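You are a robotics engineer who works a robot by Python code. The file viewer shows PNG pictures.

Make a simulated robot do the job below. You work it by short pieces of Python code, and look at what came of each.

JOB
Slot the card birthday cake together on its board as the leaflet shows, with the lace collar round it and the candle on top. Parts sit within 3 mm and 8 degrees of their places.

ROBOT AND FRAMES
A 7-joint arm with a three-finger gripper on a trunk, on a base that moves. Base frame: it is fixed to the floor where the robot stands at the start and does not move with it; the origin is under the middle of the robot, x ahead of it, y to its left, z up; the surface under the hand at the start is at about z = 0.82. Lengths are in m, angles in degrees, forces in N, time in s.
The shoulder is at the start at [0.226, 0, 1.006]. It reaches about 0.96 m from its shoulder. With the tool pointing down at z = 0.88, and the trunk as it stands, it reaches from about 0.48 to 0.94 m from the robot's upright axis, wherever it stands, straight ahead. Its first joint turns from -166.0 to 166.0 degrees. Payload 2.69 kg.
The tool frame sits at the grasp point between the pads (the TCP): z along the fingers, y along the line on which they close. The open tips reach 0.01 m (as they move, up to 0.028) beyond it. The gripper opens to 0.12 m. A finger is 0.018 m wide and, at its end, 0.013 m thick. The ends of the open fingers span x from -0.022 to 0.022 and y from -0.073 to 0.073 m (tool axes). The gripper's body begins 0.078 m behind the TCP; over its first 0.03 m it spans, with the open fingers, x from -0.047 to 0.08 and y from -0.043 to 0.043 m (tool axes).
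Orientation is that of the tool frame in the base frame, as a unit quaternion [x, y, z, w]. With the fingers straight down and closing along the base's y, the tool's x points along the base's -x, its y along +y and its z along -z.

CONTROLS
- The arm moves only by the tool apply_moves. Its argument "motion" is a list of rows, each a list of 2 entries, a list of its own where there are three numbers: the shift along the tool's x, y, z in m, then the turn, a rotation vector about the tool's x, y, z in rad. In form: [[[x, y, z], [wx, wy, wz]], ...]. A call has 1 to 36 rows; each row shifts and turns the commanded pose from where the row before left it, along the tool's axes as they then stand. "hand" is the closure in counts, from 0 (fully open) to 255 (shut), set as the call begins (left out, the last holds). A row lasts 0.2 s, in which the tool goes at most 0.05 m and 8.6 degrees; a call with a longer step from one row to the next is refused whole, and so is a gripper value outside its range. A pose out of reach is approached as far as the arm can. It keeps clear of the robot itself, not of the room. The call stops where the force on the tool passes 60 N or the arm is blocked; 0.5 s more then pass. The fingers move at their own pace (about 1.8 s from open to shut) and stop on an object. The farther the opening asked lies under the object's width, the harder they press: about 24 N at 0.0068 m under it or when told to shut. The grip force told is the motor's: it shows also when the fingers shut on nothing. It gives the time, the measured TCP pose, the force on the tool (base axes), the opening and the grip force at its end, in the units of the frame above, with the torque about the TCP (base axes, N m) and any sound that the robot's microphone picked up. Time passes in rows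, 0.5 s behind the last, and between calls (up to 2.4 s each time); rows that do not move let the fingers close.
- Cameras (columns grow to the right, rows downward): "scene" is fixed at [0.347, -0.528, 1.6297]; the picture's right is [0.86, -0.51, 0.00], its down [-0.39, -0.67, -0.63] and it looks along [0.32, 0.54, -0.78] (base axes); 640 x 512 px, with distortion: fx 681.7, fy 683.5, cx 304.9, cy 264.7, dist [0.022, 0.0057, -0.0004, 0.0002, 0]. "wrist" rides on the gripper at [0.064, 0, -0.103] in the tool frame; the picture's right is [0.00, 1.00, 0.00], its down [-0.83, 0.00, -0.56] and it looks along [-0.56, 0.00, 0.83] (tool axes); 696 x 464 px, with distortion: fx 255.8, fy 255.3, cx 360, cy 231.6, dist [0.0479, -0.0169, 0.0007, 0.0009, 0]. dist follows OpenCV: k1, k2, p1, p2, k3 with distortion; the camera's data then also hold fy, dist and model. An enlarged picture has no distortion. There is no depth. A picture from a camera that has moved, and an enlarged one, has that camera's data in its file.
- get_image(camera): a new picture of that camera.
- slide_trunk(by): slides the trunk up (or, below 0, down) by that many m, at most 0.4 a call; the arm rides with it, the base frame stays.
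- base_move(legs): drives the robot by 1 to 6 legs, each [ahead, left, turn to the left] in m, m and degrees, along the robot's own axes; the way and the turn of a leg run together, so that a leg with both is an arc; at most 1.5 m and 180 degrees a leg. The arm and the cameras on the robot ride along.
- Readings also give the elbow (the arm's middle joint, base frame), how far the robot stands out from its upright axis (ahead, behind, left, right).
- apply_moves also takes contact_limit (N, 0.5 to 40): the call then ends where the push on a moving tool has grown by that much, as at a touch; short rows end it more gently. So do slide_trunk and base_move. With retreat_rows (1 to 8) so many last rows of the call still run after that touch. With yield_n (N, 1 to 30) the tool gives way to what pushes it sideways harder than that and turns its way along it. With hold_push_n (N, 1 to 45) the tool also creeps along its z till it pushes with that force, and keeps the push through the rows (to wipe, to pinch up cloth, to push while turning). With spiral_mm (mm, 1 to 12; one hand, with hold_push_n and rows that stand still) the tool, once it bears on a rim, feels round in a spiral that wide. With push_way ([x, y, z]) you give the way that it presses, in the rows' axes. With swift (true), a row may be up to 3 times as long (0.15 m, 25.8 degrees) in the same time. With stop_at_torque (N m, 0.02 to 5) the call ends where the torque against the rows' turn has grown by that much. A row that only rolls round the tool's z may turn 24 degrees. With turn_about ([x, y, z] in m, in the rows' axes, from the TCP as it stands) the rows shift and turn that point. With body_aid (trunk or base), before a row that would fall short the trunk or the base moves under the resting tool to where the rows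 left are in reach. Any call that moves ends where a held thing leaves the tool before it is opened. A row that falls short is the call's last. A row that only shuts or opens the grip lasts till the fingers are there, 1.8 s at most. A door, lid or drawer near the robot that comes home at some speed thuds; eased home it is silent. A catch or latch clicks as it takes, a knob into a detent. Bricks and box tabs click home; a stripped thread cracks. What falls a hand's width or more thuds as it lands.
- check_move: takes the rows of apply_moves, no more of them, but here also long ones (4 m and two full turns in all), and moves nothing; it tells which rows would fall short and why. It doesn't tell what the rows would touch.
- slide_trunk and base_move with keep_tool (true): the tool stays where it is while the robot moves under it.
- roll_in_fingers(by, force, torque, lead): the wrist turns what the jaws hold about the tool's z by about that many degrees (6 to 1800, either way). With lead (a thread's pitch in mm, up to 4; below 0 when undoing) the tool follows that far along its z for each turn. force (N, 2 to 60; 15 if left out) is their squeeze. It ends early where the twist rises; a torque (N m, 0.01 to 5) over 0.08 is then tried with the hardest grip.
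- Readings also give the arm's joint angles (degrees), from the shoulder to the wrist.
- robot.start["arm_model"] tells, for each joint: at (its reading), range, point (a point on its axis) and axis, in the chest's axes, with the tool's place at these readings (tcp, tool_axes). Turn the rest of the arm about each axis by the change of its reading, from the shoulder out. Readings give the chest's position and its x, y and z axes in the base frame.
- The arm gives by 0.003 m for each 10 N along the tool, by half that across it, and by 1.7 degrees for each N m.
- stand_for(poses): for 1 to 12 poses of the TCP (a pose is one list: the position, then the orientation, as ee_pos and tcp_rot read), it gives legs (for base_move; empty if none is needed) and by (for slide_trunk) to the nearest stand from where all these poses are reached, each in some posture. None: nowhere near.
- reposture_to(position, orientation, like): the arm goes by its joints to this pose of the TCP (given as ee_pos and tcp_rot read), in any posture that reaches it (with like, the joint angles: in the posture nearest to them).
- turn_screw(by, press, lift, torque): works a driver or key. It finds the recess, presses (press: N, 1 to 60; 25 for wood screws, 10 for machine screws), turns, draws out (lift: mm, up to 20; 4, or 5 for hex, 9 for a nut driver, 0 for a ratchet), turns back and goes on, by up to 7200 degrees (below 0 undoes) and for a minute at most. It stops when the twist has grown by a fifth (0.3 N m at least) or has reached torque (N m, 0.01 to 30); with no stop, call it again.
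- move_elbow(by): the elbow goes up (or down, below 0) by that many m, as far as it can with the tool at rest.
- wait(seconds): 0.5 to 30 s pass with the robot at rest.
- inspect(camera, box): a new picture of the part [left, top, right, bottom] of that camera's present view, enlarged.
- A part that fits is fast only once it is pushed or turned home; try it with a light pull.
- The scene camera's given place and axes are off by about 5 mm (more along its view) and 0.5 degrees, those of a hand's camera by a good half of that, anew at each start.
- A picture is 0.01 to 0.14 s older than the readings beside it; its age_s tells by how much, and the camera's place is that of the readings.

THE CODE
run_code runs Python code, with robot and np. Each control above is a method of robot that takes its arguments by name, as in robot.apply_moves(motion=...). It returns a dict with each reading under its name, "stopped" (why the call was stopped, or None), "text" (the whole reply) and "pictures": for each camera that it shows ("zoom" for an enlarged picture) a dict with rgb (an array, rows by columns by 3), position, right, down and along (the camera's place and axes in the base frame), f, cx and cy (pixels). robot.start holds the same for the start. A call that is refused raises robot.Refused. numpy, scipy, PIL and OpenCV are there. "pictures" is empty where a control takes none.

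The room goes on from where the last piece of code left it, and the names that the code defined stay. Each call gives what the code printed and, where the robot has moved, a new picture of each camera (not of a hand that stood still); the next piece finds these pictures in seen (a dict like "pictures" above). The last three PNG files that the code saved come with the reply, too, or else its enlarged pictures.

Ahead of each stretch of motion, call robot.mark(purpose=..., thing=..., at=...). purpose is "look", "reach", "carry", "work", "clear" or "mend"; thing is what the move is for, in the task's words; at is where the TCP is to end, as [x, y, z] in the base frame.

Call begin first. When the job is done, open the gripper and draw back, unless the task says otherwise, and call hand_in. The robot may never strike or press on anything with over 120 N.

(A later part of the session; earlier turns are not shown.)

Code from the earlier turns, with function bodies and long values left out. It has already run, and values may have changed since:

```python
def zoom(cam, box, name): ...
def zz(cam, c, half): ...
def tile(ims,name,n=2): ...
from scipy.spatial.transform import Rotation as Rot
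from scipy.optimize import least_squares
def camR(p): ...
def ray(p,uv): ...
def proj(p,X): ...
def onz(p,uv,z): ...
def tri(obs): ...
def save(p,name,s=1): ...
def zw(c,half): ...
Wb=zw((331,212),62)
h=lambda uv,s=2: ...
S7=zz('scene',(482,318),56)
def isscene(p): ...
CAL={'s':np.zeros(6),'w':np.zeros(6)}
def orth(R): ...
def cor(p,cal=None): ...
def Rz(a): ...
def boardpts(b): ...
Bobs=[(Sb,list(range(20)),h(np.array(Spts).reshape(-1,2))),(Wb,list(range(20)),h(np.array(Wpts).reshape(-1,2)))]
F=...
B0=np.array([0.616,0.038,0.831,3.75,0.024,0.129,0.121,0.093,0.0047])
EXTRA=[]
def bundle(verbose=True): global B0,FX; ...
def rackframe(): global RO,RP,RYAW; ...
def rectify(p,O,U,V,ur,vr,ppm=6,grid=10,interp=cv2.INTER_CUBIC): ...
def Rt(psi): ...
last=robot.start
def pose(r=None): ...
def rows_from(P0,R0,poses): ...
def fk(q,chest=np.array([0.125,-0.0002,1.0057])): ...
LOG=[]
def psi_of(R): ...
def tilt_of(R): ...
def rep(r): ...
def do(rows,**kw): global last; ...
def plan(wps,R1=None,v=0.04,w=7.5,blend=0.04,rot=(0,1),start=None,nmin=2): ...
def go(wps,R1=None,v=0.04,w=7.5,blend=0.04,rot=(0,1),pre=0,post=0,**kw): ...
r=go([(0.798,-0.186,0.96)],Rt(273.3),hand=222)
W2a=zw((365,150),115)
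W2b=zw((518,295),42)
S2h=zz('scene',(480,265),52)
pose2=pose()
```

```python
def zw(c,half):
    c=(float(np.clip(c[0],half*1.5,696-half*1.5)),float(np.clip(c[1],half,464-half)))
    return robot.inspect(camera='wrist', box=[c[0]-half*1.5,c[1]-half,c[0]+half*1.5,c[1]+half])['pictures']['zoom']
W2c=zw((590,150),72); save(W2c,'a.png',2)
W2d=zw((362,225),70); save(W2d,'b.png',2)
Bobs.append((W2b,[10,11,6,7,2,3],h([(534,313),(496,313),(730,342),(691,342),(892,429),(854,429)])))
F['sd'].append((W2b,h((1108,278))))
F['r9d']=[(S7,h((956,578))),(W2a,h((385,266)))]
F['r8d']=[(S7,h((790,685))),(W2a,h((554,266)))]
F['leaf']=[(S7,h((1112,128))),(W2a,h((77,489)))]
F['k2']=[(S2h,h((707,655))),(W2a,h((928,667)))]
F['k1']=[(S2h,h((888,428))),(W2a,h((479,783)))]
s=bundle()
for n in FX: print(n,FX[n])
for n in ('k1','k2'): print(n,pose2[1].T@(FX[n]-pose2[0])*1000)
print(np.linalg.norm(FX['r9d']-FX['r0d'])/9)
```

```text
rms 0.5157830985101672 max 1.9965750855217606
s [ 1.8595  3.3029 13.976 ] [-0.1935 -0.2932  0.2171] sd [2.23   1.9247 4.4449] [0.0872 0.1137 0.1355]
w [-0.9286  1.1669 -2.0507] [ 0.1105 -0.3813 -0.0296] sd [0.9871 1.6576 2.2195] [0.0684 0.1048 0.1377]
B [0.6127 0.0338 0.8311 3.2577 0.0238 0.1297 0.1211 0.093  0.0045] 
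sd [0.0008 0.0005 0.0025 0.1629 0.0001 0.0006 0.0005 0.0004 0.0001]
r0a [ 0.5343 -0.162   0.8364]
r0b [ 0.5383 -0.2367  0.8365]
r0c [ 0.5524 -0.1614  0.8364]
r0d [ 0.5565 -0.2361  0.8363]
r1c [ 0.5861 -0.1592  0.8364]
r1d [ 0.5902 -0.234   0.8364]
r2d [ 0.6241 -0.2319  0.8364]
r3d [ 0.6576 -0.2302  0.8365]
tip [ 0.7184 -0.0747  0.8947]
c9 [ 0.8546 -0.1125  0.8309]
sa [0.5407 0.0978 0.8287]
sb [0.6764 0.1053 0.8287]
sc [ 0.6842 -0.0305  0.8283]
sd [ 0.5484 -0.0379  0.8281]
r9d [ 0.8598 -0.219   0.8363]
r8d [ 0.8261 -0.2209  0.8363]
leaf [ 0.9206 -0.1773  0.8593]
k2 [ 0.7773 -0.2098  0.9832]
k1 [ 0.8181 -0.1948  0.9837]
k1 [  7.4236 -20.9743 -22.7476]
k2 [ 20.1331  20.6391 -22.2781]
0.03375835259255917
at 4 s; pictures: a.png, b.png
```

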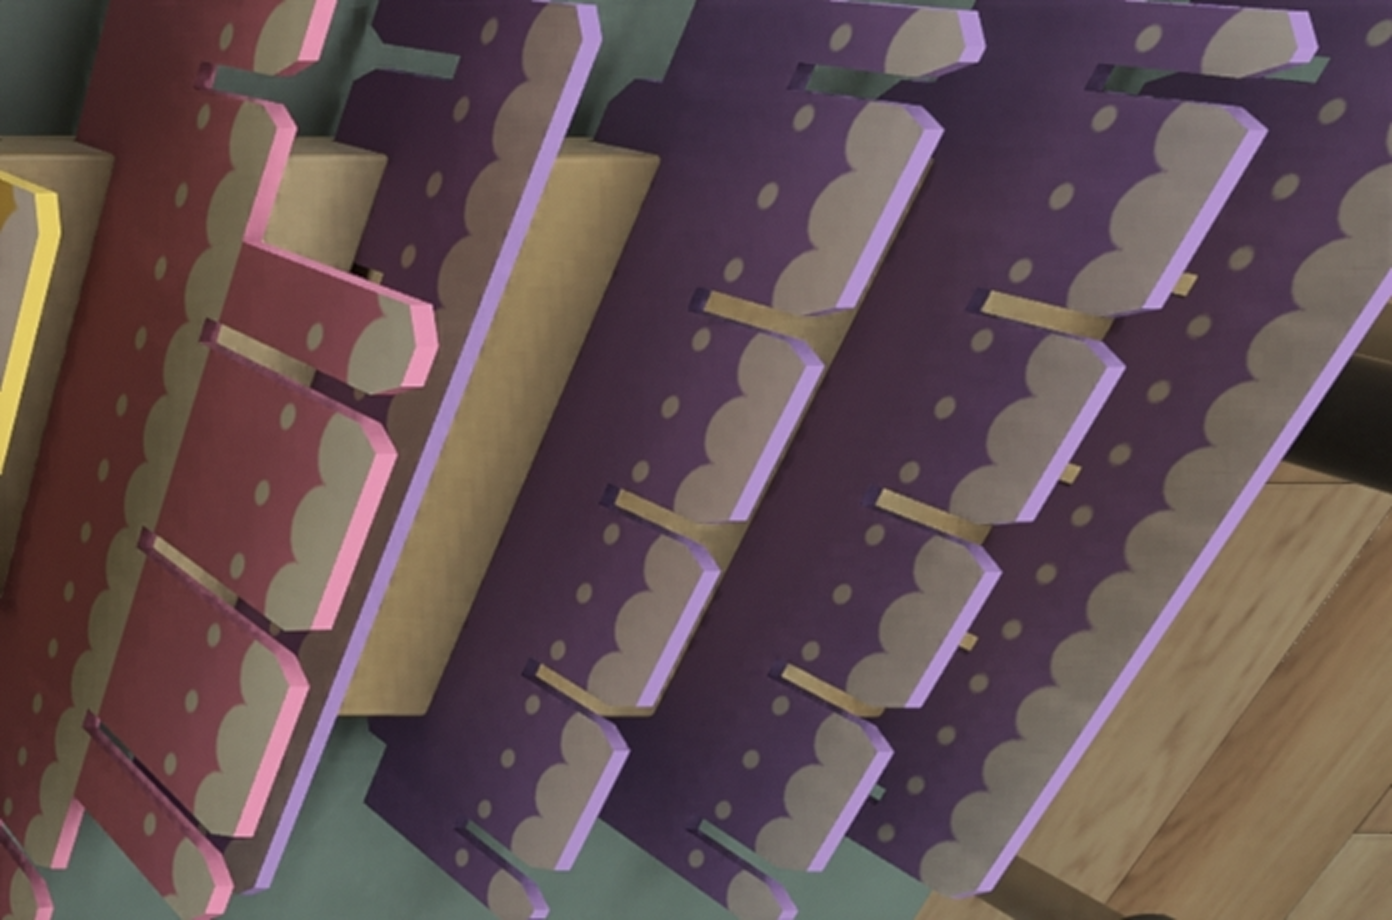

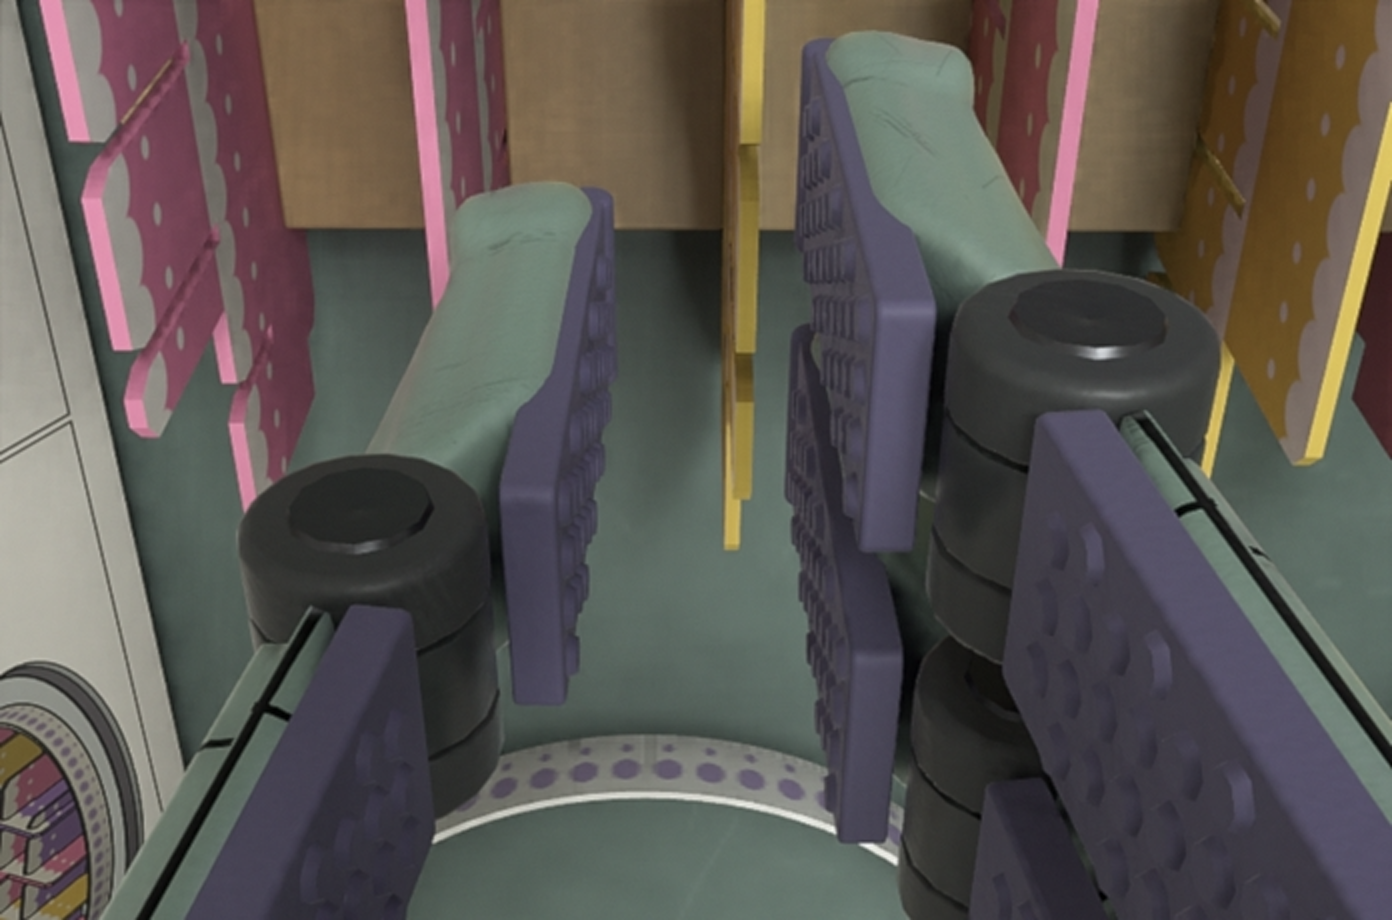

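```python
def vkey(p): return tuple(np.round(p['position'],4))
CAL['v']={}
def cor(p,cal=None,view=True):
    cal=cal or CAL
    sc=isscene(p)
    c=cal['s'] if sc else cal['w']
    R=orth(camR(p)); q=dict(p)
    q['position']=np.array(p['position'])+R@c[:3]
    R2=R@Rot.from_rotvec(c[3:]).as_matrix()
    if not sc and view and vkey(p) in cal['v']:
        d=cal['v'][vkey(p)];q['position']=q['position']+d[:3];R2=Rot.from_rotvec(d[3:]).as_matrix()@R2
    q['right'],q['down'],q['along']=R2.T
    return q
MOUNTS=[]
def addmount(p,ps):
    MOUNTS.append((ps[1].T@(p['position']-ps[0]),ps[1].T@orth(camR(p))))
    global MP,MR
    MP=np.mean([m[0] for m in MOUNTS],0);MR=orth(np.mean([m[1] for m in MOUNTS],0))
addmount(Wb,pose(robot.start));addmount(W2a,pose2)
def toolpose(p,cal=None,view=True):
    cal=cal or CAL
    R=orth(camR(p));P=np.array(p['position'])
    if view and vkey(p) in cal['v']:
        d=cal['v'][vkey(p)];P=P+d[:3];R=Rot.from_rotvec(d[3:]).as_matrix()@R
    Rt_=R@MR.T
    return P-Rt_@MP,Rt_
def bundle(verbose=True):
    global B0,FX
    names=list(F)
    keys=list(dict.fromkeys([vkey(p) for p,_,_ in Bobs if not isscene(p)]+[vkey(p) for n in names for p,_ in F[n] if not isscene(p)]))
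    X0=np.array([tri([(cor(p),uv) for p,uv in F[n]])[0] for n in names]);nv=len(keys)*6
    x0=np.r_[CAL['s'],CAL['w'],B0,np.zeros(nv),X0.ravel()]
    def unpack(x): return {'s':x[:6].copy(),'w':x[6:12].copy(),'v':dict(zip(keys,x[21:21+nv].reshape(-1,6).copy()))},x[12:21].copy(),x[21+nv:].reshape(-1,3)
    def res(x):
        cal,b,X=unpack(x)
        r=[x[:3]/[0.004,0.004,0.008],x[3:6]/np.radians(0.4),x[6:9]/[0.002,0.002,0.003],x[9:12]/np.radians(0.3),(x[21:21+nv].reshape(-1,6)/([0.0004]*3+[np.radians(0.08)]*3)).ravel()]
        P=boardpts(b);cc={}
        def C(p):
            if id(p) not in cc: cc[id(p)]=cor(p,cal)
            return cc[id(p)]
        for p,idx,uv in Bobs: r.append((proj(C(p),P[idx])-uv).ravel()/0.6)
        for n,Xn in zip(names,X):
            for p,uv in F[n]: r.append((proj(C(p),Xn)[0]-uv)/1.0)
        zr=[Xn[2] for n,Xn in zip(names,X) if n[0]=='r']
        r.append((np.array(zr)-np.mean(zr))/0.0003)
        for f in EXTRA: r.append(f(cal,b,dict(zip(names,X))))
        return np.concatenate(r)
    s=least_squares(res,x0,x_scale='jac')
    cov=np.linalg.inv(s.jac.T@s.jac);sd=np.sqrt(np.diag(cov))
    cal,B0,X=unpack(s.x);CAL.update(cal);FX=dict(zip(names,X))
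    if verbose:
        print('rms',np.sqrt(np.mean(s.fun**2)),'max',np.abs(s.fun).max())
        for k,o in (('s',0),('w',6)): print(k,CAL[k][:3]*1000,np.degrees(CAL[k][3:]),'sd',sd[o:o+3]*1000,np.degrees(sd[o+3:o+6]))
        for k,d in CAL['v'].items(): print(np.array(k),d[:3]*1000,np.degrees(d[3:]))
        print('B',B0*[1000,1000,1000,1,1000,1000,1000,1000,1000],'\nsd',sd[12:21])
    return s
def ex1(cal,b,X):
    P,R=toolpose(W2a,cal);a=R.T@(X['k1']-P)*1000;c=R.T@(X['k2']-P)*1000
    return np.array([(a[1]+c[1])/0.3,(a[2]-c[2])/0.4,(a[0]-9.3)/0.6,(c[0]-22.3)/0.6,(b[4]-0.024)/0.00006])
EXTRA[:]=[ex1]
s=bundle()
P,R=toolpose(W2a)
for n in ('k1','k2'): print(n,R.T@(FX[n]-P)*1000)
def rackframe():
    global RO,RYAW,RP
    d=FX['r9d']-FX['r0d']; RP=np.linalg.norm(d[:2])/9; RYAW=np.degrees(np.arctan2(d[1],d[0]))
    RO=(FX['r0c']+FX['r0d'])/2
rackframe();print(RO,RYAW,RP)
def onplane(p,uv,O,n):
    q=cor(p);r=ray(q,uv);o=q['position'];return o+r*(((np.array(O)-o)@n)/(r@n))[:,None]
# finger outline on its camera-side face
print('double',(onplane(W2d,h([(806,42),(875,32),(965,55),(975,115),(1053,268),(1220,345),(948,345),(878,305)]),P+R[:,0]*0.0215,R[:,0])-P)@R*1000)
print('single',(onplane(W2d,h([(611,192),(540,182),(458,208),(450,262),(368,452),(238,540),(488,540),(555,487)]),P+R[:,0]*0.0085,R[:,0])-P)@R*1000)
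R_=Rz(RYAW)
for z,uv in [(0.035,[(722,50),(720,203)]),(0.070,[(724,318),(723,408),(721,440),(719,558),(716,688)])]:
    print((onplane(W2a,h(uv),RO+[0,0,z],np.array([0,0,1.]))-RO)@R_*1000-[7*RP*1000,0,0])
print(P,psi_of(R))
```

```text
rms 0.471053876264069 max 1.6877330223362228
s [-0.5059  4.7186  7.6802] [-0.1773 -0.1625  0.2855] sd [1.9192 1.9448 2.338 ] [0.0895 0.1114 0.0981]
w [-0.9606 -0.5921 -3.9144] [ 0.0599 -0.3706  0.0654] sd [0.2759 1.3394 1.9951] [0.0943 0.0868 0.1206]
[0.4251 0.0762 1.1382] [-0.0377 -0.0586  0.2035] [ 0.0202 -0.0538 -0.0321]
[ 0.8006 -0.2512  1.0643] [ 0.0545  0.0773 -0.1589] [-0.0488 -0.0503  0.0102]
B [611.9975  33.5048 829.9769   3.13    23.9976 130.5536 121.9373  93.5945   4.4973] 
sd [0.0005 0.0005 0.0024 0.1213 0.     0.0003 0.0002 0.0002 0.0001]
k1 [  9.2517 -21.0804 -22.1623]
k2 [ 22.1352  21.0582 -22.0424]
[ 0.5528 -0.2004  0.8351] 3.1246208907197484 0.0340177420893002
double [[ 21.5      7.8818  25.7153]
 [ 21.5     13.5915  28.1723]
 [ 21.5     20.1146  22.6147]
 [ 21.5     19.1114   9.7616]
 [ 21.5     20.2798 -15.177 ]
 [ 21.5     27.7015 -24.7354]
 [ 21.5     12.8483 -24.7547]
 [ 21.5      9.4568 -19.9848]]
single [[  8.5     -8.0046  26.2065]
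 [  8.5    -14.1458  28.3229]
 [  8.5    -20.5115  22.916 ]
 [  8.5    -19.9427  12.7066]
 [  8.5    -21.8365 -15.0646]
 [  8.5    -27.9401 -24.8641]
 [  8.5    -13.176  -24.8334]
 [  8.5     -9.6129 -19.1198]]
[[  2.0936 -72.3136  35.    ]
 [  1.9092 -51.5676  35.    ]]
[[  1.9942 -39.7649  70.    ]
 [  1.819  -27.1985  70.    ]
 [  2.0051 -22.4431  70.    ]
 [  1.8694  -3.437   70.    ]
 [  1.8382  20.6405  70.    ]]
[ 0.7971 -0.1886  0.9608] 273.3125393302681
at 4 s; pictures: none, as the robot has not moved
```

```python
def pose(r=None):
    r=r or last
    P=np.array(r['ee_pos'],float)
    if 'wrist' in r.get('pictures',{}): return P,orth(camR(r['pictures']['wrist']))@MR.T
    return P,Rot.from_quat(r['tcp_rot']).as_matrix()
def rackpos(i,dx=0.0019,dy=-0.0004): return RO+Rz(RYAW)@[i*RP+dx,dy,0]
c=rackpos(7);g=c+[0,0,0.070-0.020+0.027];print(g)
robot.mark(purpose='reach',thing='yellow slot-up card',at=g.tolist())
r=go([g+[0,0,0.028],g],Rt(270+RYAW),v=0.02,blend=0.01,rot=(0,0.5))
W3=zw((365,150),115); save(W3,'a.png',2)
```

```text
[ 0.7925 -0.1877  0.9121]
P [ 0.7905 -0.1853  0.9135] psi 273.24 tilt [ 0. -0.] F [-0.4, -0.1, 0.1] M [-0.04, -0.02, -0.02] gap 0.0157 gf 0.0 stop None
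   > joints allow a turn about the tool's z of: [140.0, -210.0]
at 5 s; pictures: scene, wrist, a.png
```

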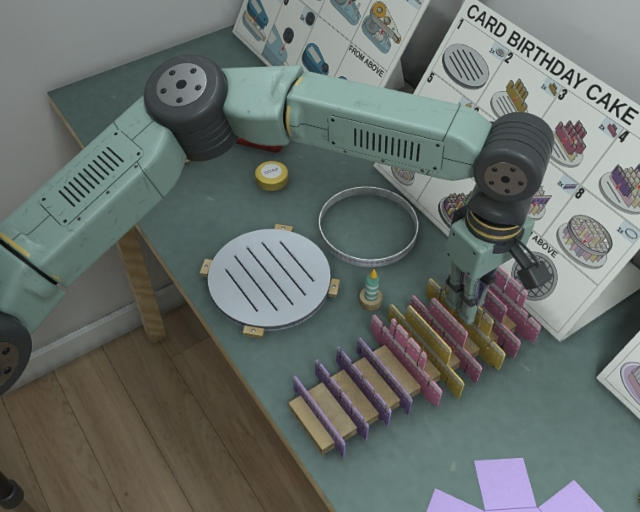

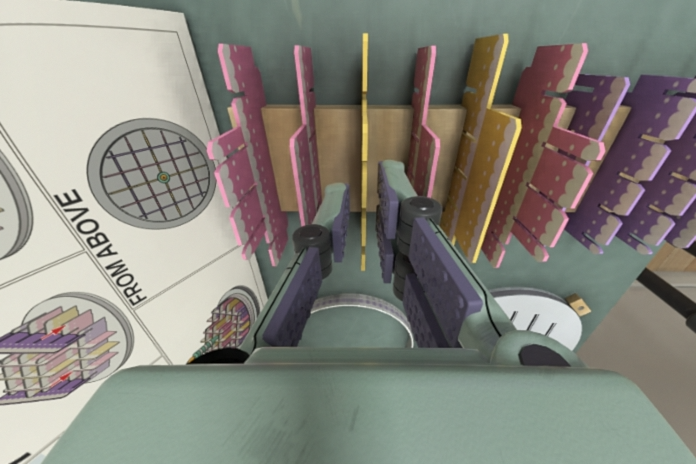

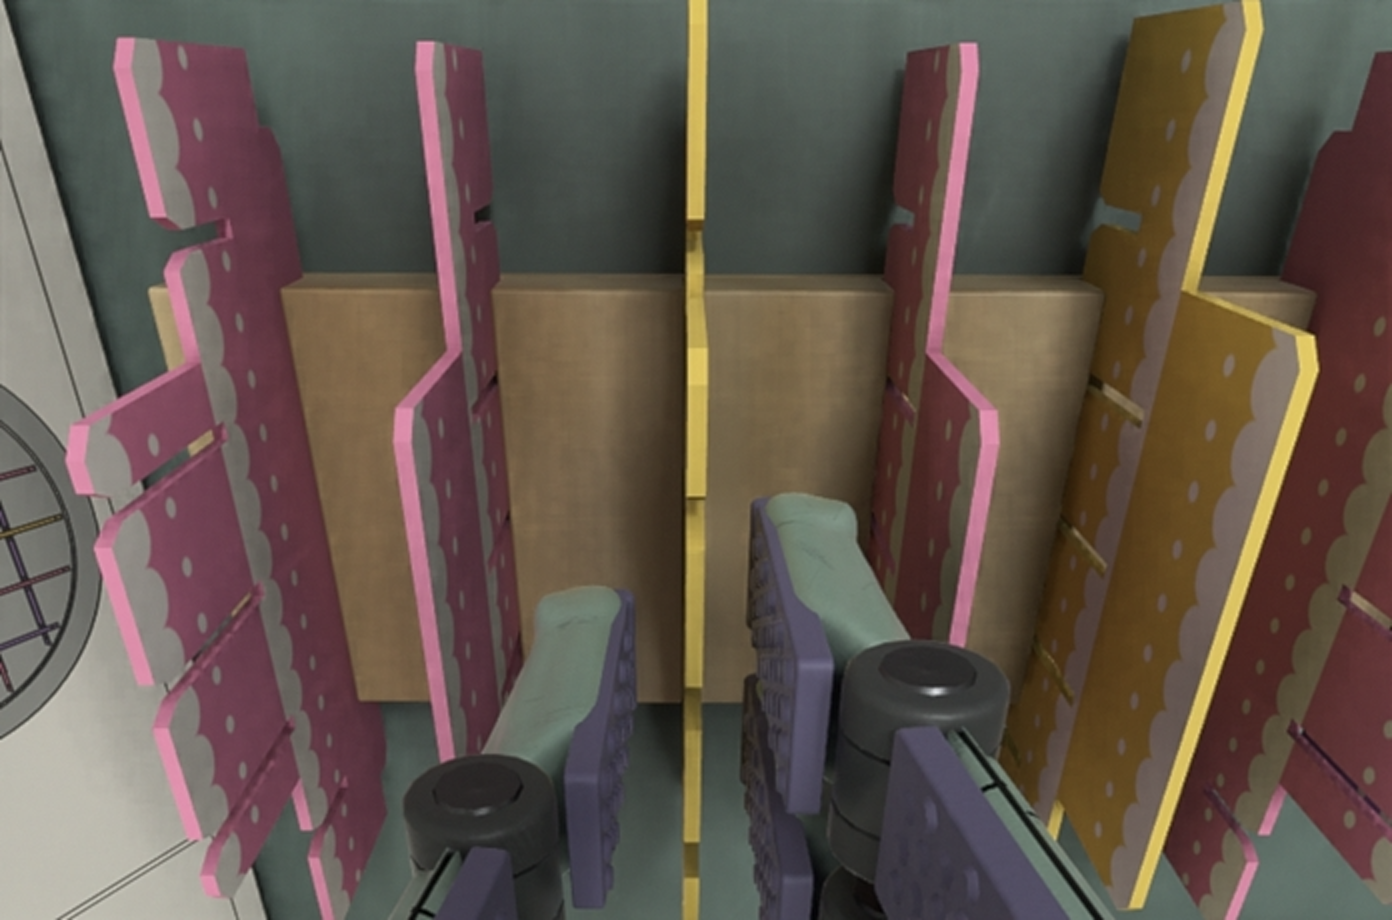

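```python
W3b=zw((540,315),42); save(W3b,'a.png',2)
W3l=zw((165,178),42); save(W3l,'b.png',1)
S3h=zz('scene',(468,310),52); save(S3h,'c.png',2)
print(last['text'])
for r in [robot.start]+LOG:
    P,R,_=fk(r['joint angles'],np.array(r['chest position']));print(P,np.array(r['ee_pos'])-P)
print(W3['position'],last['pictures']['wrist']['position'],seen['wrist']['position'])
```

```text
time_s: 4.8
ee_pos: [0.7905, -0.1853, 0.9135]
tcp_rot: [0.727, -0.687, 0.0, 0.0]
contact_force: [-0.4, -0.1, 0.1]
moment: [-0.04, -0.02, -0.02]
finger_gap: 0.0157
grasp_force: 0.0
joint angles: [-21.0, 108.3, 91.5, 75.6, 71.9, 93.0, 31.8]
elbow: [0.56, 0.0917, 1.1161]
joints allow a turn about the tool's z of: [140.0, -210.0]
trunk travel left (down, up): [-0.583, 0.03]
robot x, y, heading: [-0.0046, -0.0008, 0.1]
stands out: [0.842, 0.306, 0.306, 0.306]
chest position: [0.125, -0.0002, 1.0062]
chest axes: [[1.0, 0.0, 0.0], [0.0, 1.0, 0.0], [0.0, 0.0, 1.0]]
[0.4873 0.0755 1.0358] [ 0.0006  0.0007 -0.0007]
[ 0.7955 -0.1879  0.9606] [ 0.0013 -0.0007  0.0003]
[ 0.7914 -0.1849  0.9134] [-0.0009 -0.0004  0.0001]
Traceback (most recent call last):
  File "code17", line 7, in <module>
    print(W3['position'],last['pictures']['wrist']['position'],seen['wrist']['position'])
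                         ~~~~~~~~~~~~~~~~^^^^^^^^^
KeyError: 'wrist'
at 5 s; pictures: a.png, b.png, c.png
```

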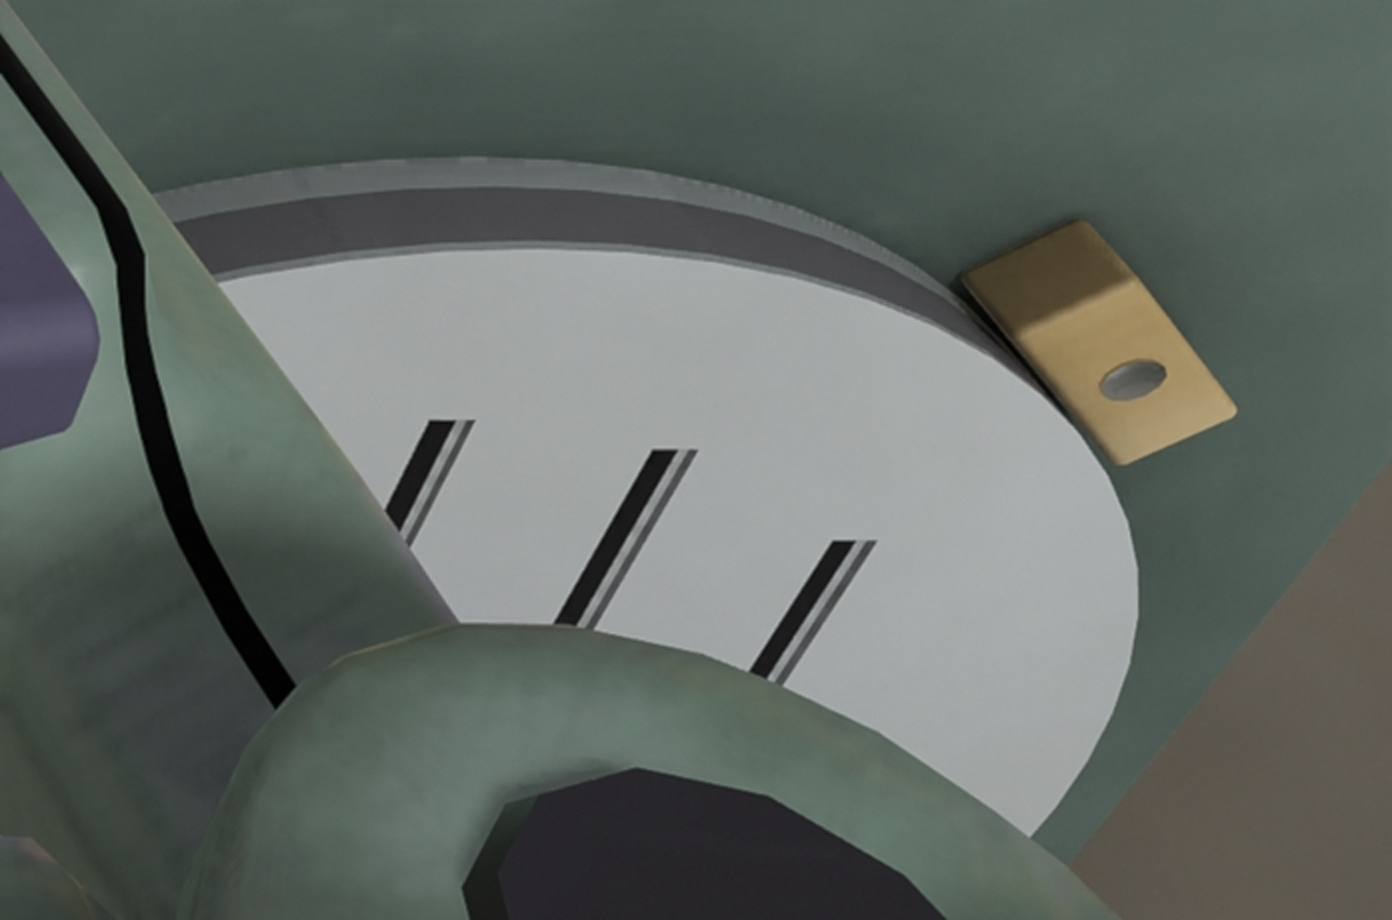

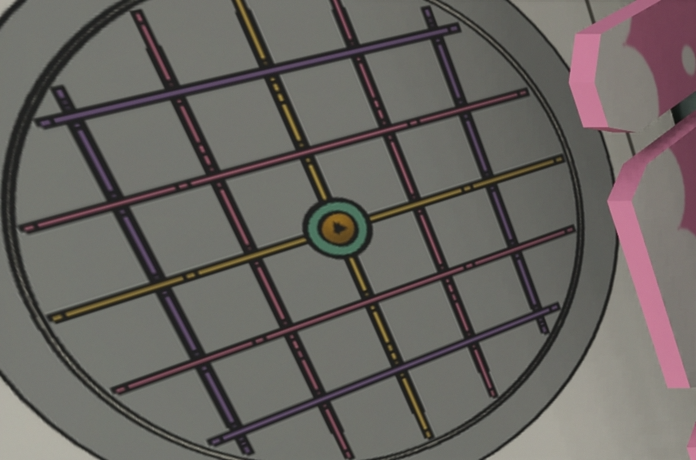

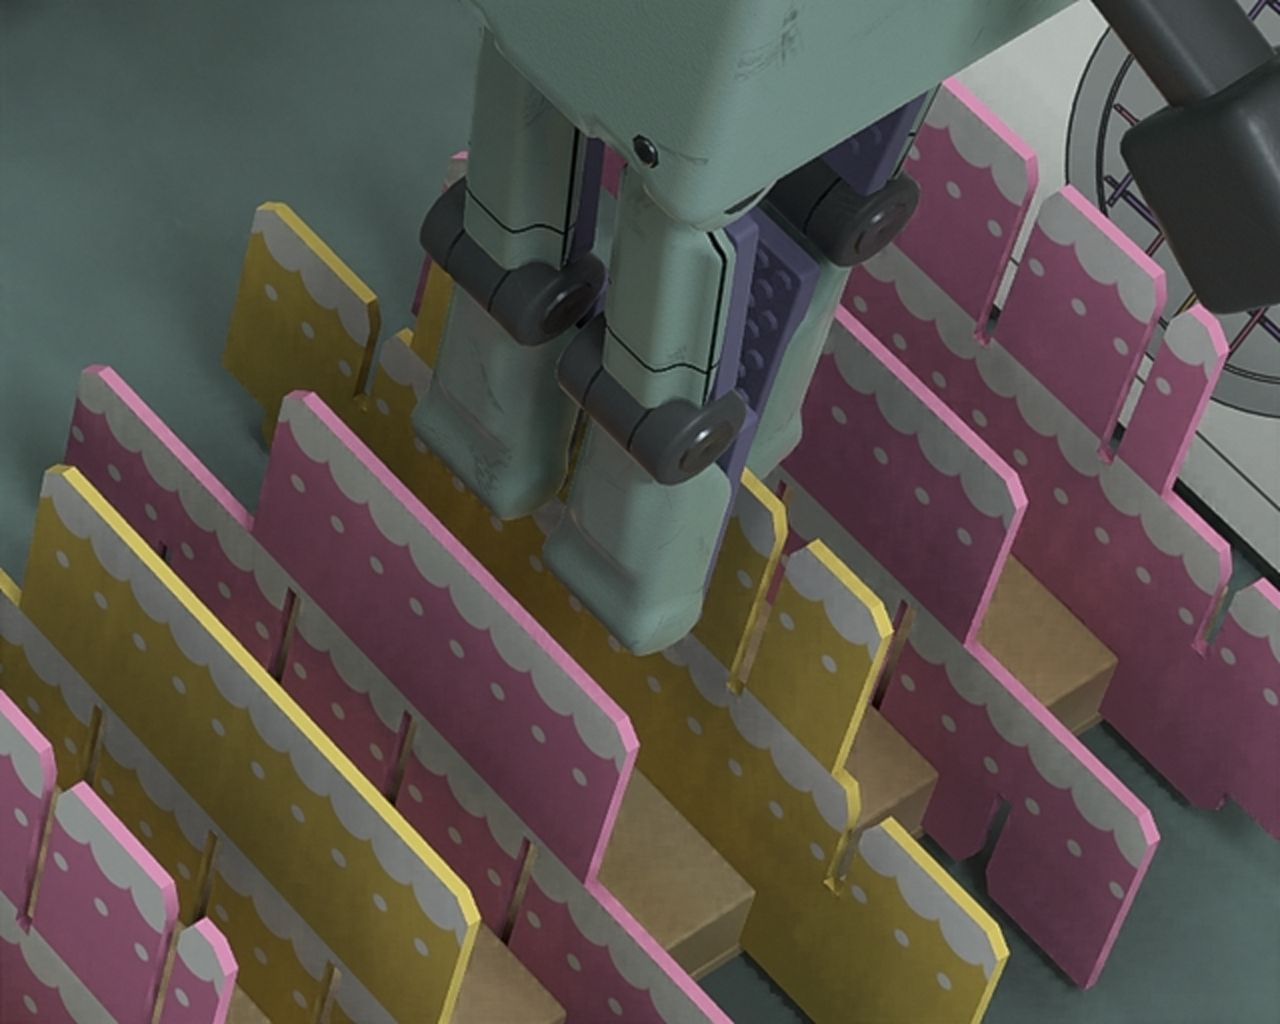

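```python
Bobs.append((W3b,[10,11,6,7,2,3],h([(476,420),(430,420),(698,449),(652,449),(877,540),(833,540)])))
F['sd'].append((W3b,h((1132,380))))
F['r9d'].append((W3,h((283,290))));F['r8d'].append((W3,h((495,290))))
F['leaf'].append((W3l,(337.5,228)))
F['r9c']=[(W2a,h((433,614))),(W3,h((358,701)))]
F['k2b']=[(S3h,h((707,443))),(W3,h((928,667)))]
F['k1b']=[(S3h,h((882,225))),(W3,h((479,783)))]
addmount(W3,pose())
import inspect as _i
VS=[0.001]*3+[np.radians(0.1)]*3
def bundle(verbose=True):
    global B0,FX
    names=list(F)
    keys=list(dict.fromkeys([vkey(p) for p,_,_ in Bobs if not isscene(p)]+[vkey(p) for n in names for p,_ in F[n] if not isscene(p)]))
    X0=np.array([tri([(cor(p),uv) for p,uv in F[n]])[0] for n in names]);nv=len(keys)*6
    x0=np.r_[CAL['s'],CAL['w'],B0,np.zeros(nv),X0.ravel()]
    def unpack(x): return {'s':x[:6].copy(),'w':x[6:12].copy(),'v':dict(zip(keys,x[21:21+nv].reshape(-1,6).copy()))},x[12:21].copy(),x[21+nv:].reshape(-1,3)
    def res(x):
        cal,b,X=unpack(x)
        r=[x[:3]/[0.004,0.004,0.008],x[3:6]/np.radians(0.4),x[6:9]/[0.002,0.002,0.003],x[9:12]/np.radians(0.3),(x[21:21+nv].reshape(-1,6)/VS).ravel()]
        P=boardpts(b);cc={}
        def C(p):
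            if id(p) not in cc: cc[id(p)]=cor(p,cal)
            return cc[id(p)]
        for p,idx,uv in Bobs: r.append((proj(C(p),P[idx])-uv).ravel()/0.6)
        for n,Xn in zip(names,X):
            for p,uv in F[n]: r.append((proj(C(p),Xn)[0]-uv)/1.0)
        zr=[Xn[2] for n,Xn in zip(names,X) if n[0]=='r']
        r.append((np.array(zr)-np.mean(zr))/0.0003)
        for f in EXTRA: r.append(f(cal,b,dict(zip(names,X))))
        return np.concatenate(r)
    s=least_squares(res,x0,x_scale='jac')
    cov=np.linalg.inv(s.jac.T@s.jac);sd=np.sqrt(np.diag(cov))
    cal,B0,X=unpack(s.x);CAL.update(cal);FX=dict(zip(names,X))
    if verbose:
        print('rms',np.sqrt(np.mean(s.fun**2)),'max',np.abs(s.fun).max())
        for k,o in (('s',0),('w',6)): print(k,CAL[k][:3]*1000,np.degrees(CAL[k][3:]),'sd',sd[o:o+3]*1000,np.degrees(sd[o+3:o+6]))
        for k,d in CAL['v'].items(): print(np.array(k),d[:3]*1000,np.degrees(d[3:]))
        print('B',B0*[1000,1000,1000,1,1000,1000,1000,1000,1000],'\nsd',sd[12:21])
    return s
def ex2(cal,b,X):
    P,R=toolpose(W2a,cal);P3,R3=toolpose(W3,cal)
    return np.concatenate([(R.T@(X[k]-P)-R3.T@(X[k+'b']-P3))/0.0002 for k in('k1','k2')])
EXTRA[:]=[ex1,ex2]
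s=bundle();rackframe();print(RO,RYAW,RP,rackpos(7))
for r,p in zip([robot.start]+LOG,[Wb,W2a,W3]):
    P,R,_=fk(r['joint angles'],np.array(r['chest position']));Pv,Rv=toolpose(p)
    print(Pv,'read-vis',(np.array(r['ee_pos'])-Pv)*1000,'fk-vis',(P-Pv)*1000,psi_of(Rv),psi_of(R),tilt_of(Rv),tilt_of(R))
```

```text
rms 0.463353171924577 max 1.6572833890965437
s [-1.5559  5.3642  8.1564] [-0.1263 -0.1158  0.3462] sd [2.0025 1.972  2.501 ] [0.089  0.1202 0.1198]
w [-0.6521 -0.0813 -3.4914] [ 0.1125 -0.3181  0.1498] sd [0.2734 1.3328 1.993 ] [0.0937 0.1059 0.1365]
[0.4251 0.0762 1.1382] [-0.5624 -0.3712  0.8638] [-0.0064 -0.0667 -0.0532]
[ 0.8006 -0.2512  1.0643] [ 0.1218 -0.2982 -0.2548] [-0.0083 -0.0297 -0.0178]
[ 0.7957 -0.2498  1.0167] [ 0.6159  0.7758 -0.299 ] [-0.0663 -0.0057  0.0275]
B [611.8548  33.6556 830.4061   3.0421  23.9838 130.5609 121.9049  93.5614   4.5275] 
sd [0.0008 0.0008 0.0025 0.1478 0.     0.0003 0.0003 0.0002 0.0001]
[ 0.5523 -0.2     0.8355] 3.0712683519117068 0.03399289379674419 [ 0.7919 -0.1876  0.8355]
[0.4881 0.0763 1.0359] read-vis [-0.2014 -0.1491 -0.8295] fk-vis [-0.8231 -0.8859 -0.1547] 179.9822404351846 179.95511560994393 [ 0.0621 -0.0364] [ 0.0317 -0.0422]
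[ 0.7967 -0.1883  0.9608] read-vis [ 0.1029 -0.3307  0.1177] fk-vis [-1.2103  0.3898 -0.2103] 273.2671680312385 273.23209386645595 [ 0.1089 -0.0473] [ 0.0096 -0.0866]
[ 0.792  -0.1859  0.9131] read-vis [-1.5183  0.5985  0.414 ] fk-vis [-0.6467  0.958   0.309 ] 273.30326581459633 273.3534948505672 [-0.0205 -0.1031] [ 0.0688 -0.0814]
at 5 s; pictures: none, as the robot has not moved
```

```python
Z0=[[0,0,0],[0,0,0]]
FKB=np.array([0.0007,0,0])
def pose(r=None):
    r=r or last
    Pf,Rf,_=fk(r['joint angles'],np.array(r['chest position']))
    return (np.array(r['ee_pos'],float)+Pf+FKB)/2,orth(Rot.from_quat(r['tcp_rot']).as_matrix()+Rf)
def bpos(x,y,z=0): return B0[:3]+Rz(B0[3])@[x,y,z]
robot.mark(purpose='reach',thing='yellow slot-up card',at=[0.792,-0.186,0.913])
r=do([Z0,Z0],hand=255)
tgt=bpos(0,0.0017,0.0906+0.007)
if 0.0<=r['finger_gap']<0.006 and np.linalg.norm(r['contact_force'])<10:
    robot.mark(purpose='carry',thing='yellow slot-up card',at=tgt.tolist())
    P,R=pose()
    r=go([P+[0,0,0.118],[tgt[0],tgt[1],P[2]+0.112],tgt],Rt(270+B0[3]),v=0.035,blend=[0.03,0.06],rot=(0.3,0.8))
```

```text
P [ 0.791  -0.1853  0.9128] psi 273.25 tilt [-0.02 -0.04] F [-0.4, -0.4, 0.3] M [0.02, -0.04, -0.01] gap 0.002 gf 20.5 stop None
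   > mean force: [-0.07, 0.07, 0.05]
   > joints allow a turn about the tool's z of: [140.0, -210.0]
P [0.6143 0.0355 0.9269] psi 272.66 tilt [-0.04  0.09] F [0.3, -0.4, 0.1] M [-0.02, 0.01, 0.02] gap 0.002 gf 21.0 stop None
   > joints allow a turn about the tool's z of: [140.0, -80.0]
at 10 s; pictures: scene, wrist
```

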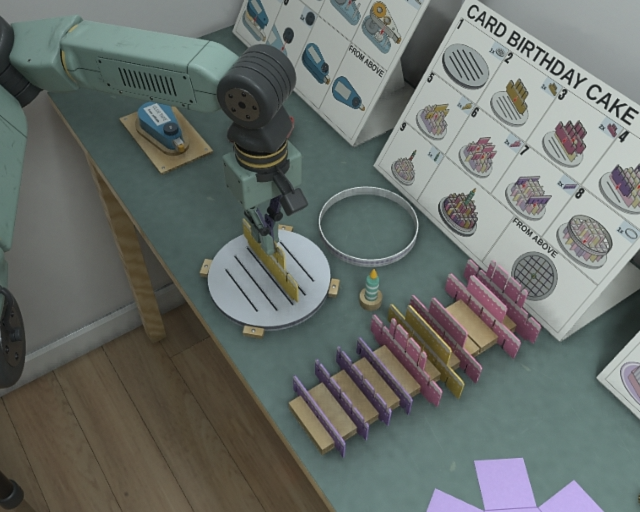

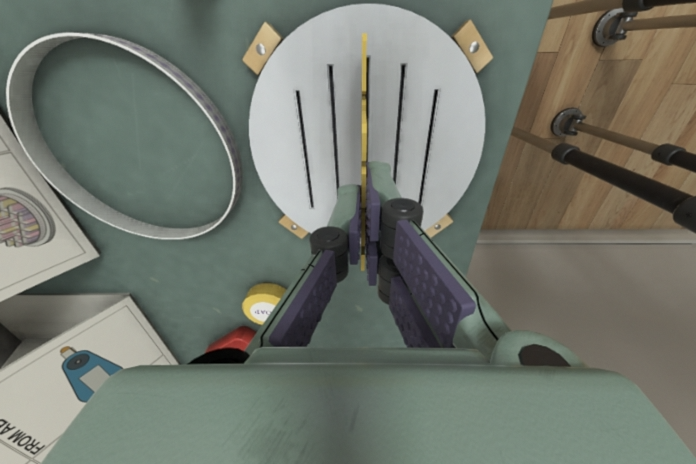

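```python
W4=zw((366,135),112); save(W4,'a.png',2)
W4b=zw((366,75),52); save(W4b,'b.png',2)
S4=zz('scene',(270,265),54); save(S4,'c.png',2)
print(last['text'])
```

```text
time_s: 9.5
ee_pos: [0.6148, 0.0357, 0.9265]
tcp_rot: [0.723, -0.69, -0.001, 0.0]
contact_force: [0.3, -0.4, 0.1]
moment: [-0.02, 0.01, 0.02]
finger_gap: 0.002
grasp_force: 21.0
joint angles: [-68.6, 105.3, 73.2, 120.2, 68.3, 96.3, 32.3]
elbow: [0.3811, 0.3098, 1.1139]
joints allow a turn about the tool's z of: [140.0, -80.0]
trunk travel left (down, up): [-0.583, 0.03]
robot x, y, heading: [-0.0046, -0.0008, 0.1]
stands out: [0.665, 0.306, 0.379, 0.306]
chest position: [0.125, -0.0002, 1.0058]
chest axes: [[1.0, 0.0, 0.0], [0.0, 1.0, 0.0], [0.0, 0.0, 1.0]]
at 10 s; pictures: a.png, b.png, c.png
```

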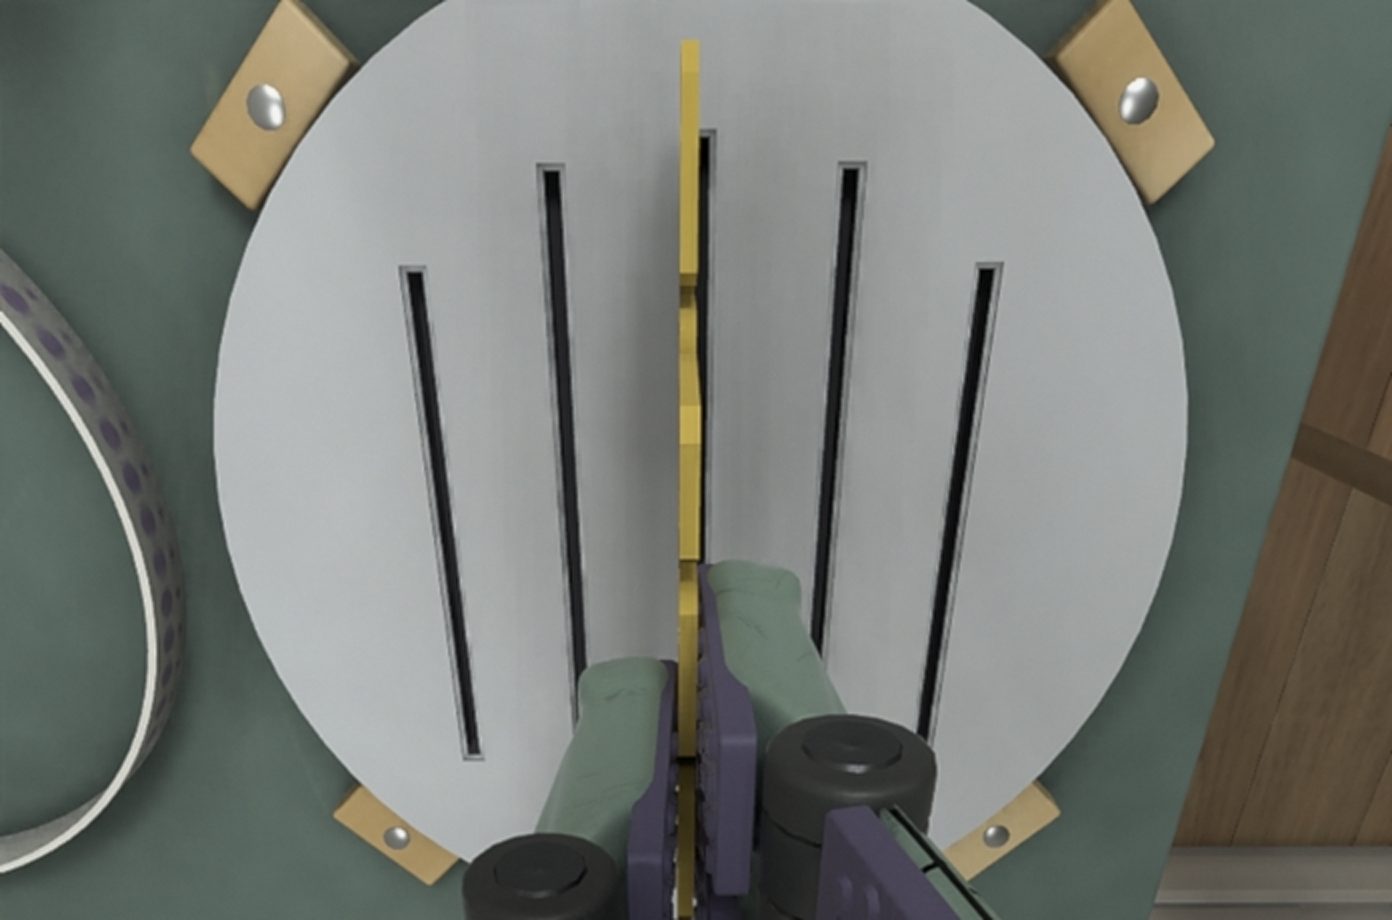

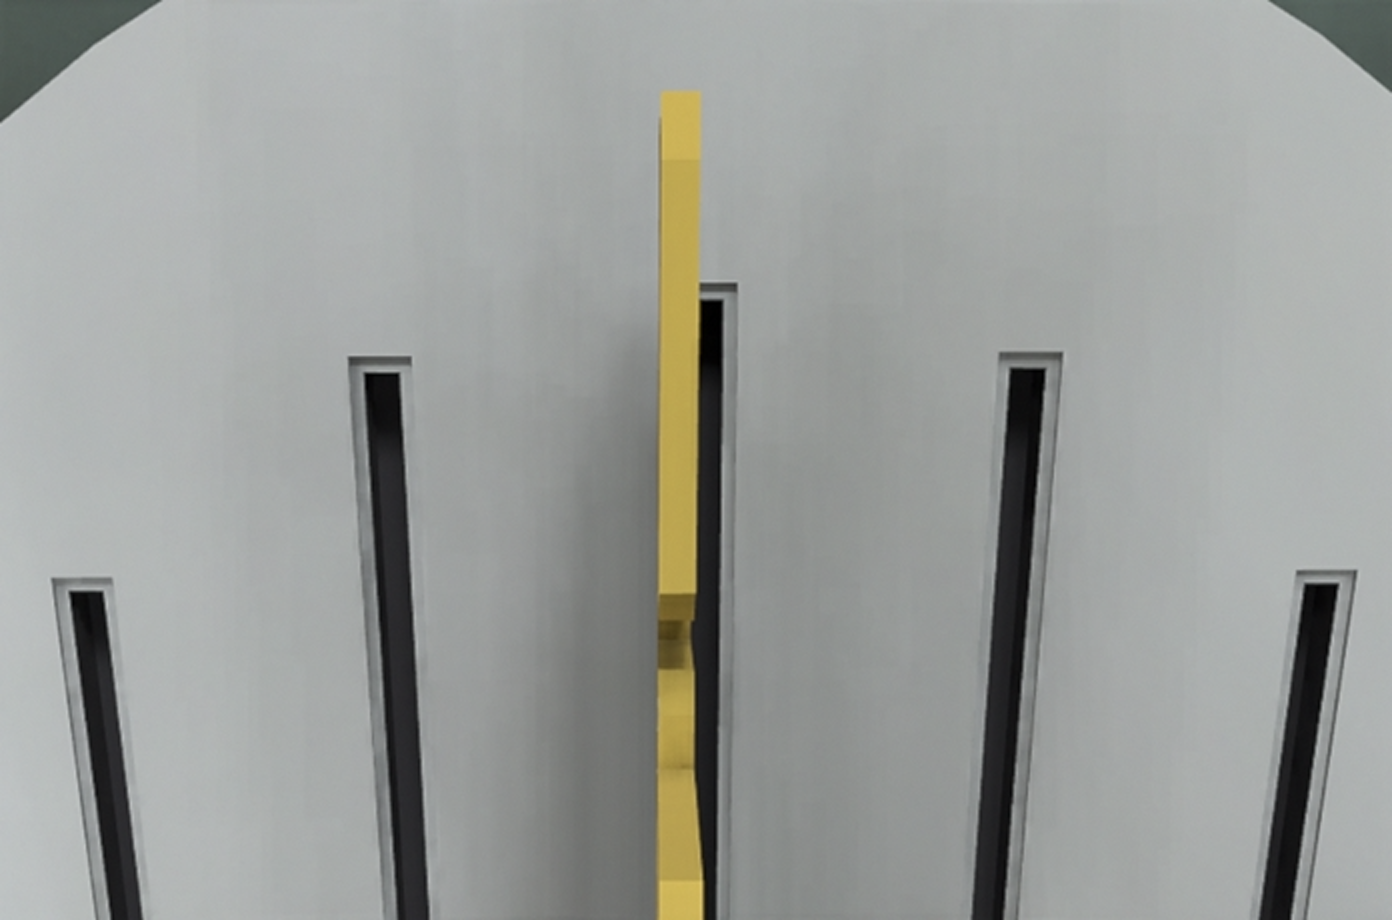

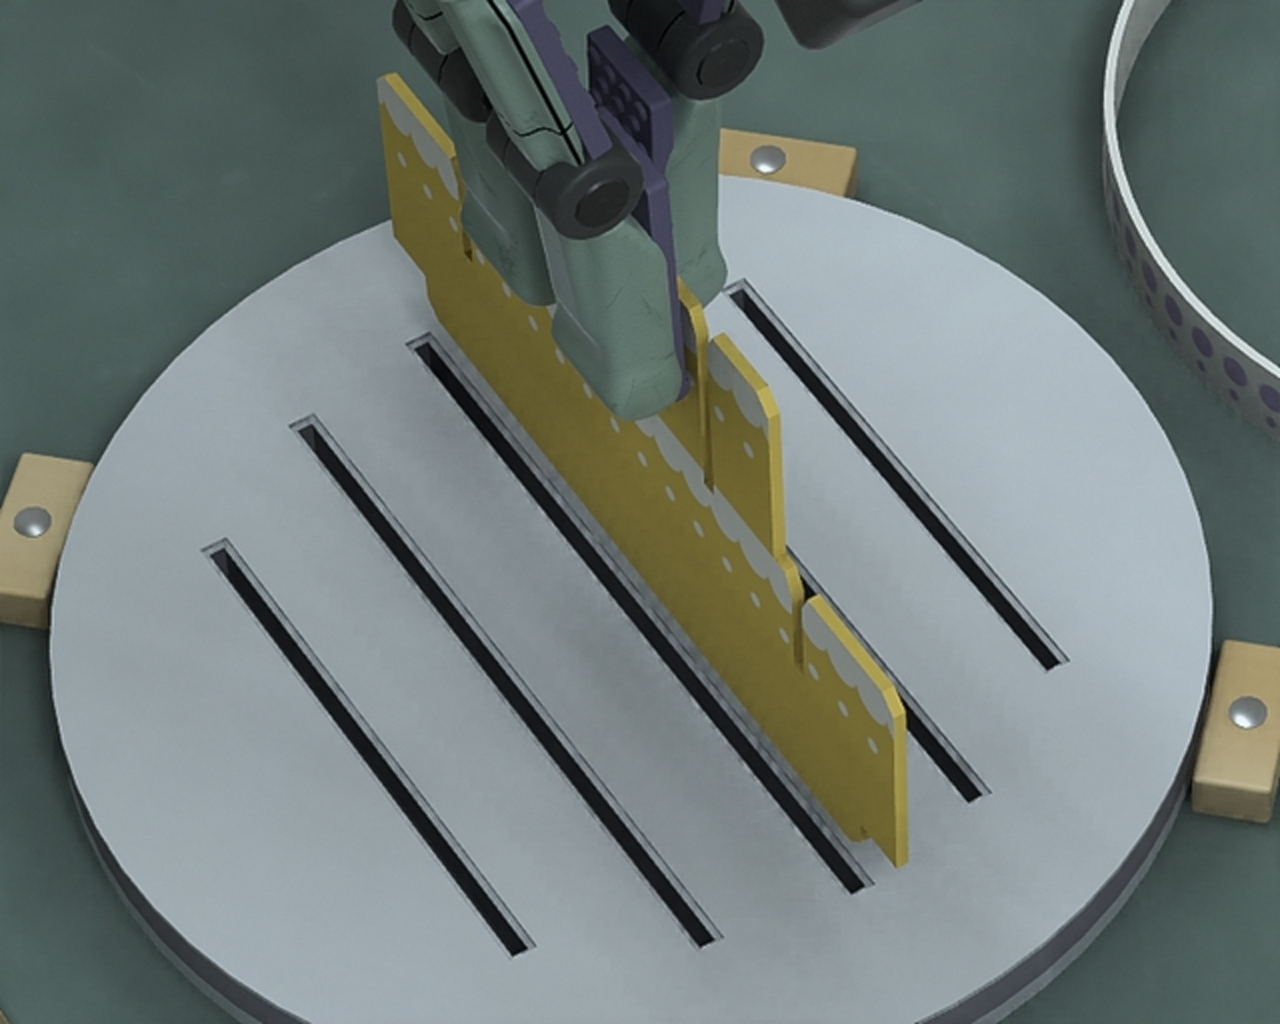

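```python
Bobs.append((W4b,[19,18,15,14,10,7,6,3,2],h([(51,578),(113,577),(348,356),(412,356),(738,283),(999,352),(1064,351),(1296,570),(1358,569)])))
Bobs.append((W4,[17,16],h([(463,761),(485,761)])))
for n,uv in zip(('sc','sd','sb','sa'),[(265,106),(1138,100),(397,837),(996,835)]): F[n].append((W4,h(uv)))
addmount(W4,(np.array(last['ee_pos']),Rot.from_quat(last['tcp_rot']).as_matrix()))
s=bundle();rackframe();print(RO,RYAW,RP,rackpos(7))
Pv,Rv=toolpose(W4);print(Pv,psi_of(Rv),tilt_of(Rv))
def fitcard(obs,x0,sig=None):
    # pose in the board frame: mm and degrees (x,y,z, rx,ry,yaw)
    def T(x): return bpos(*(x[:3]/1000)),Rz(B0[3])@Rot.from_rotvec(np.radians([x[3],x[4],0])).as_matrix()@Rz(x[5])
    cs=[(cor(p),np.array(X,float)/1000,np.array(uv,float)) for p,X,uv in obs]
    def res(x):
        O,R=T(x);return np.concatenate([(proj(q,O+X@R.T)-uv).ravel() for q,X,uv in cs]+[(x-x0)/(sig or [20,20,20,5,5,5])])
    s=least_squares(res,np.array(x0,float));sd=np.sqrt(np.diag(np.linalg.inv(s.jac.T@s.jac)))*0.6
    print('card',s.x.round(2),'sd',sd.round(2),'\n res',s.fun[:-6].round(1))
    return s.x,T(s.x)
x,(Oc,Rc)=fitcard([(S4,[(-1,74,0),(-1,74,37),(-1,-74,0),(1,-74,0),(1,-74,37),(-1,-74,37),(1,-42,72),(-1,-42,40)],h([(393,235),(377,85),(897,868),(908,863),(906,711),(894,716),(778,413),(775,559)])),
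(W4b,[(1,-74,37),(-1,-74,37),(1,-71,40),(-1,-71,40)],h([(662,92),(701,91),(662,160),(700,160)])),
(W4,[(1,-42,72),(-1,-42,72),(1,-3,75),(-1,-3,75)],h([(680,406),(701,406),(678,757),(696,757)]))],[2,0,15,0,0,0])
print('in hand',Rv.T@(Oc-Pv)*1000,Rv.T@Rc)
```

```text
rms 0.48859668241107035 max 1.71124657991849
s [-1.1722  5.4904  7.9658] [-0.1402 -0.1433  0.2876] sd [1.8971 1.9503 2.4488] [0.0868 0.1135 0.1129]
w [-1.0252 -0.0304 -3.4428] [ 0.1251 -0.278   0.1047] sd [0.2645 1.3281 1.9884] [0.0853 0.1005 0.1276]
[0.4251 0.0762 1.1382] [-0.8527 -0.3715  0.7056] [-0.0178 -0.0582 -0.0451]
[ 0.8006 -0.2512  1.0643] [-0.0356 -0.3728 -0.4086] [-0.0149 -0.0344 -0.0093]
[ 0.7957 -0.2498  1.0167] [ 0.452   0.6846 -0.4721] [-0.0741 -0.0099  0.036 ]
[ 0.6174 -0.0285  1.0292] [0.595  0.1851 0.4877] [ 0.0168  0.0189 -0.019 ]
B [611.6204  33.4764 830.0691   3.1071  23.9829 130.5722 121.9529  93.5682   4.6268] 
sd [0.0006 0.0007 0.0024 0.1377 0.     0.0003 0.0003 0.0002 0.    ]
[ 0.5524 -0.2003  0.8352] 3.1354011172928744 0.0340078931393029 [ 0.792  -0.1876  0.8352]
[0.6145 0.0354 0.9267] 272.79789166462683 [-0.051   0.0981]
card [ 2.77  0.74 13.61  0.01  0.12 -0.38] sd [0.1  0.05 0.1  0.07 0.09 0.05] 
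 res [ 0.4  1.9 -0.3 -1.9  0.2  0.1  0.4 -0.4 -0.  -0.1  0.1  0.5  1.2 -0.9 -0.3 -0.6  0.2  0.  -0.2  0.5  0.1 -0.   0.3 -0.   0.4 -0.1 -0.3 -0.1  0.7 -0.7 -0.
 -0.7]
in hand [ 1.1521  0.1116 83.0171] [[ 0.0012 -1.     -0.0016]
 [-1.     -0.0012 -0.0014]
 [ 0.0014  0.0016 -1.    ]]
at 10 s; pictures: none, as the robot has not moved
```

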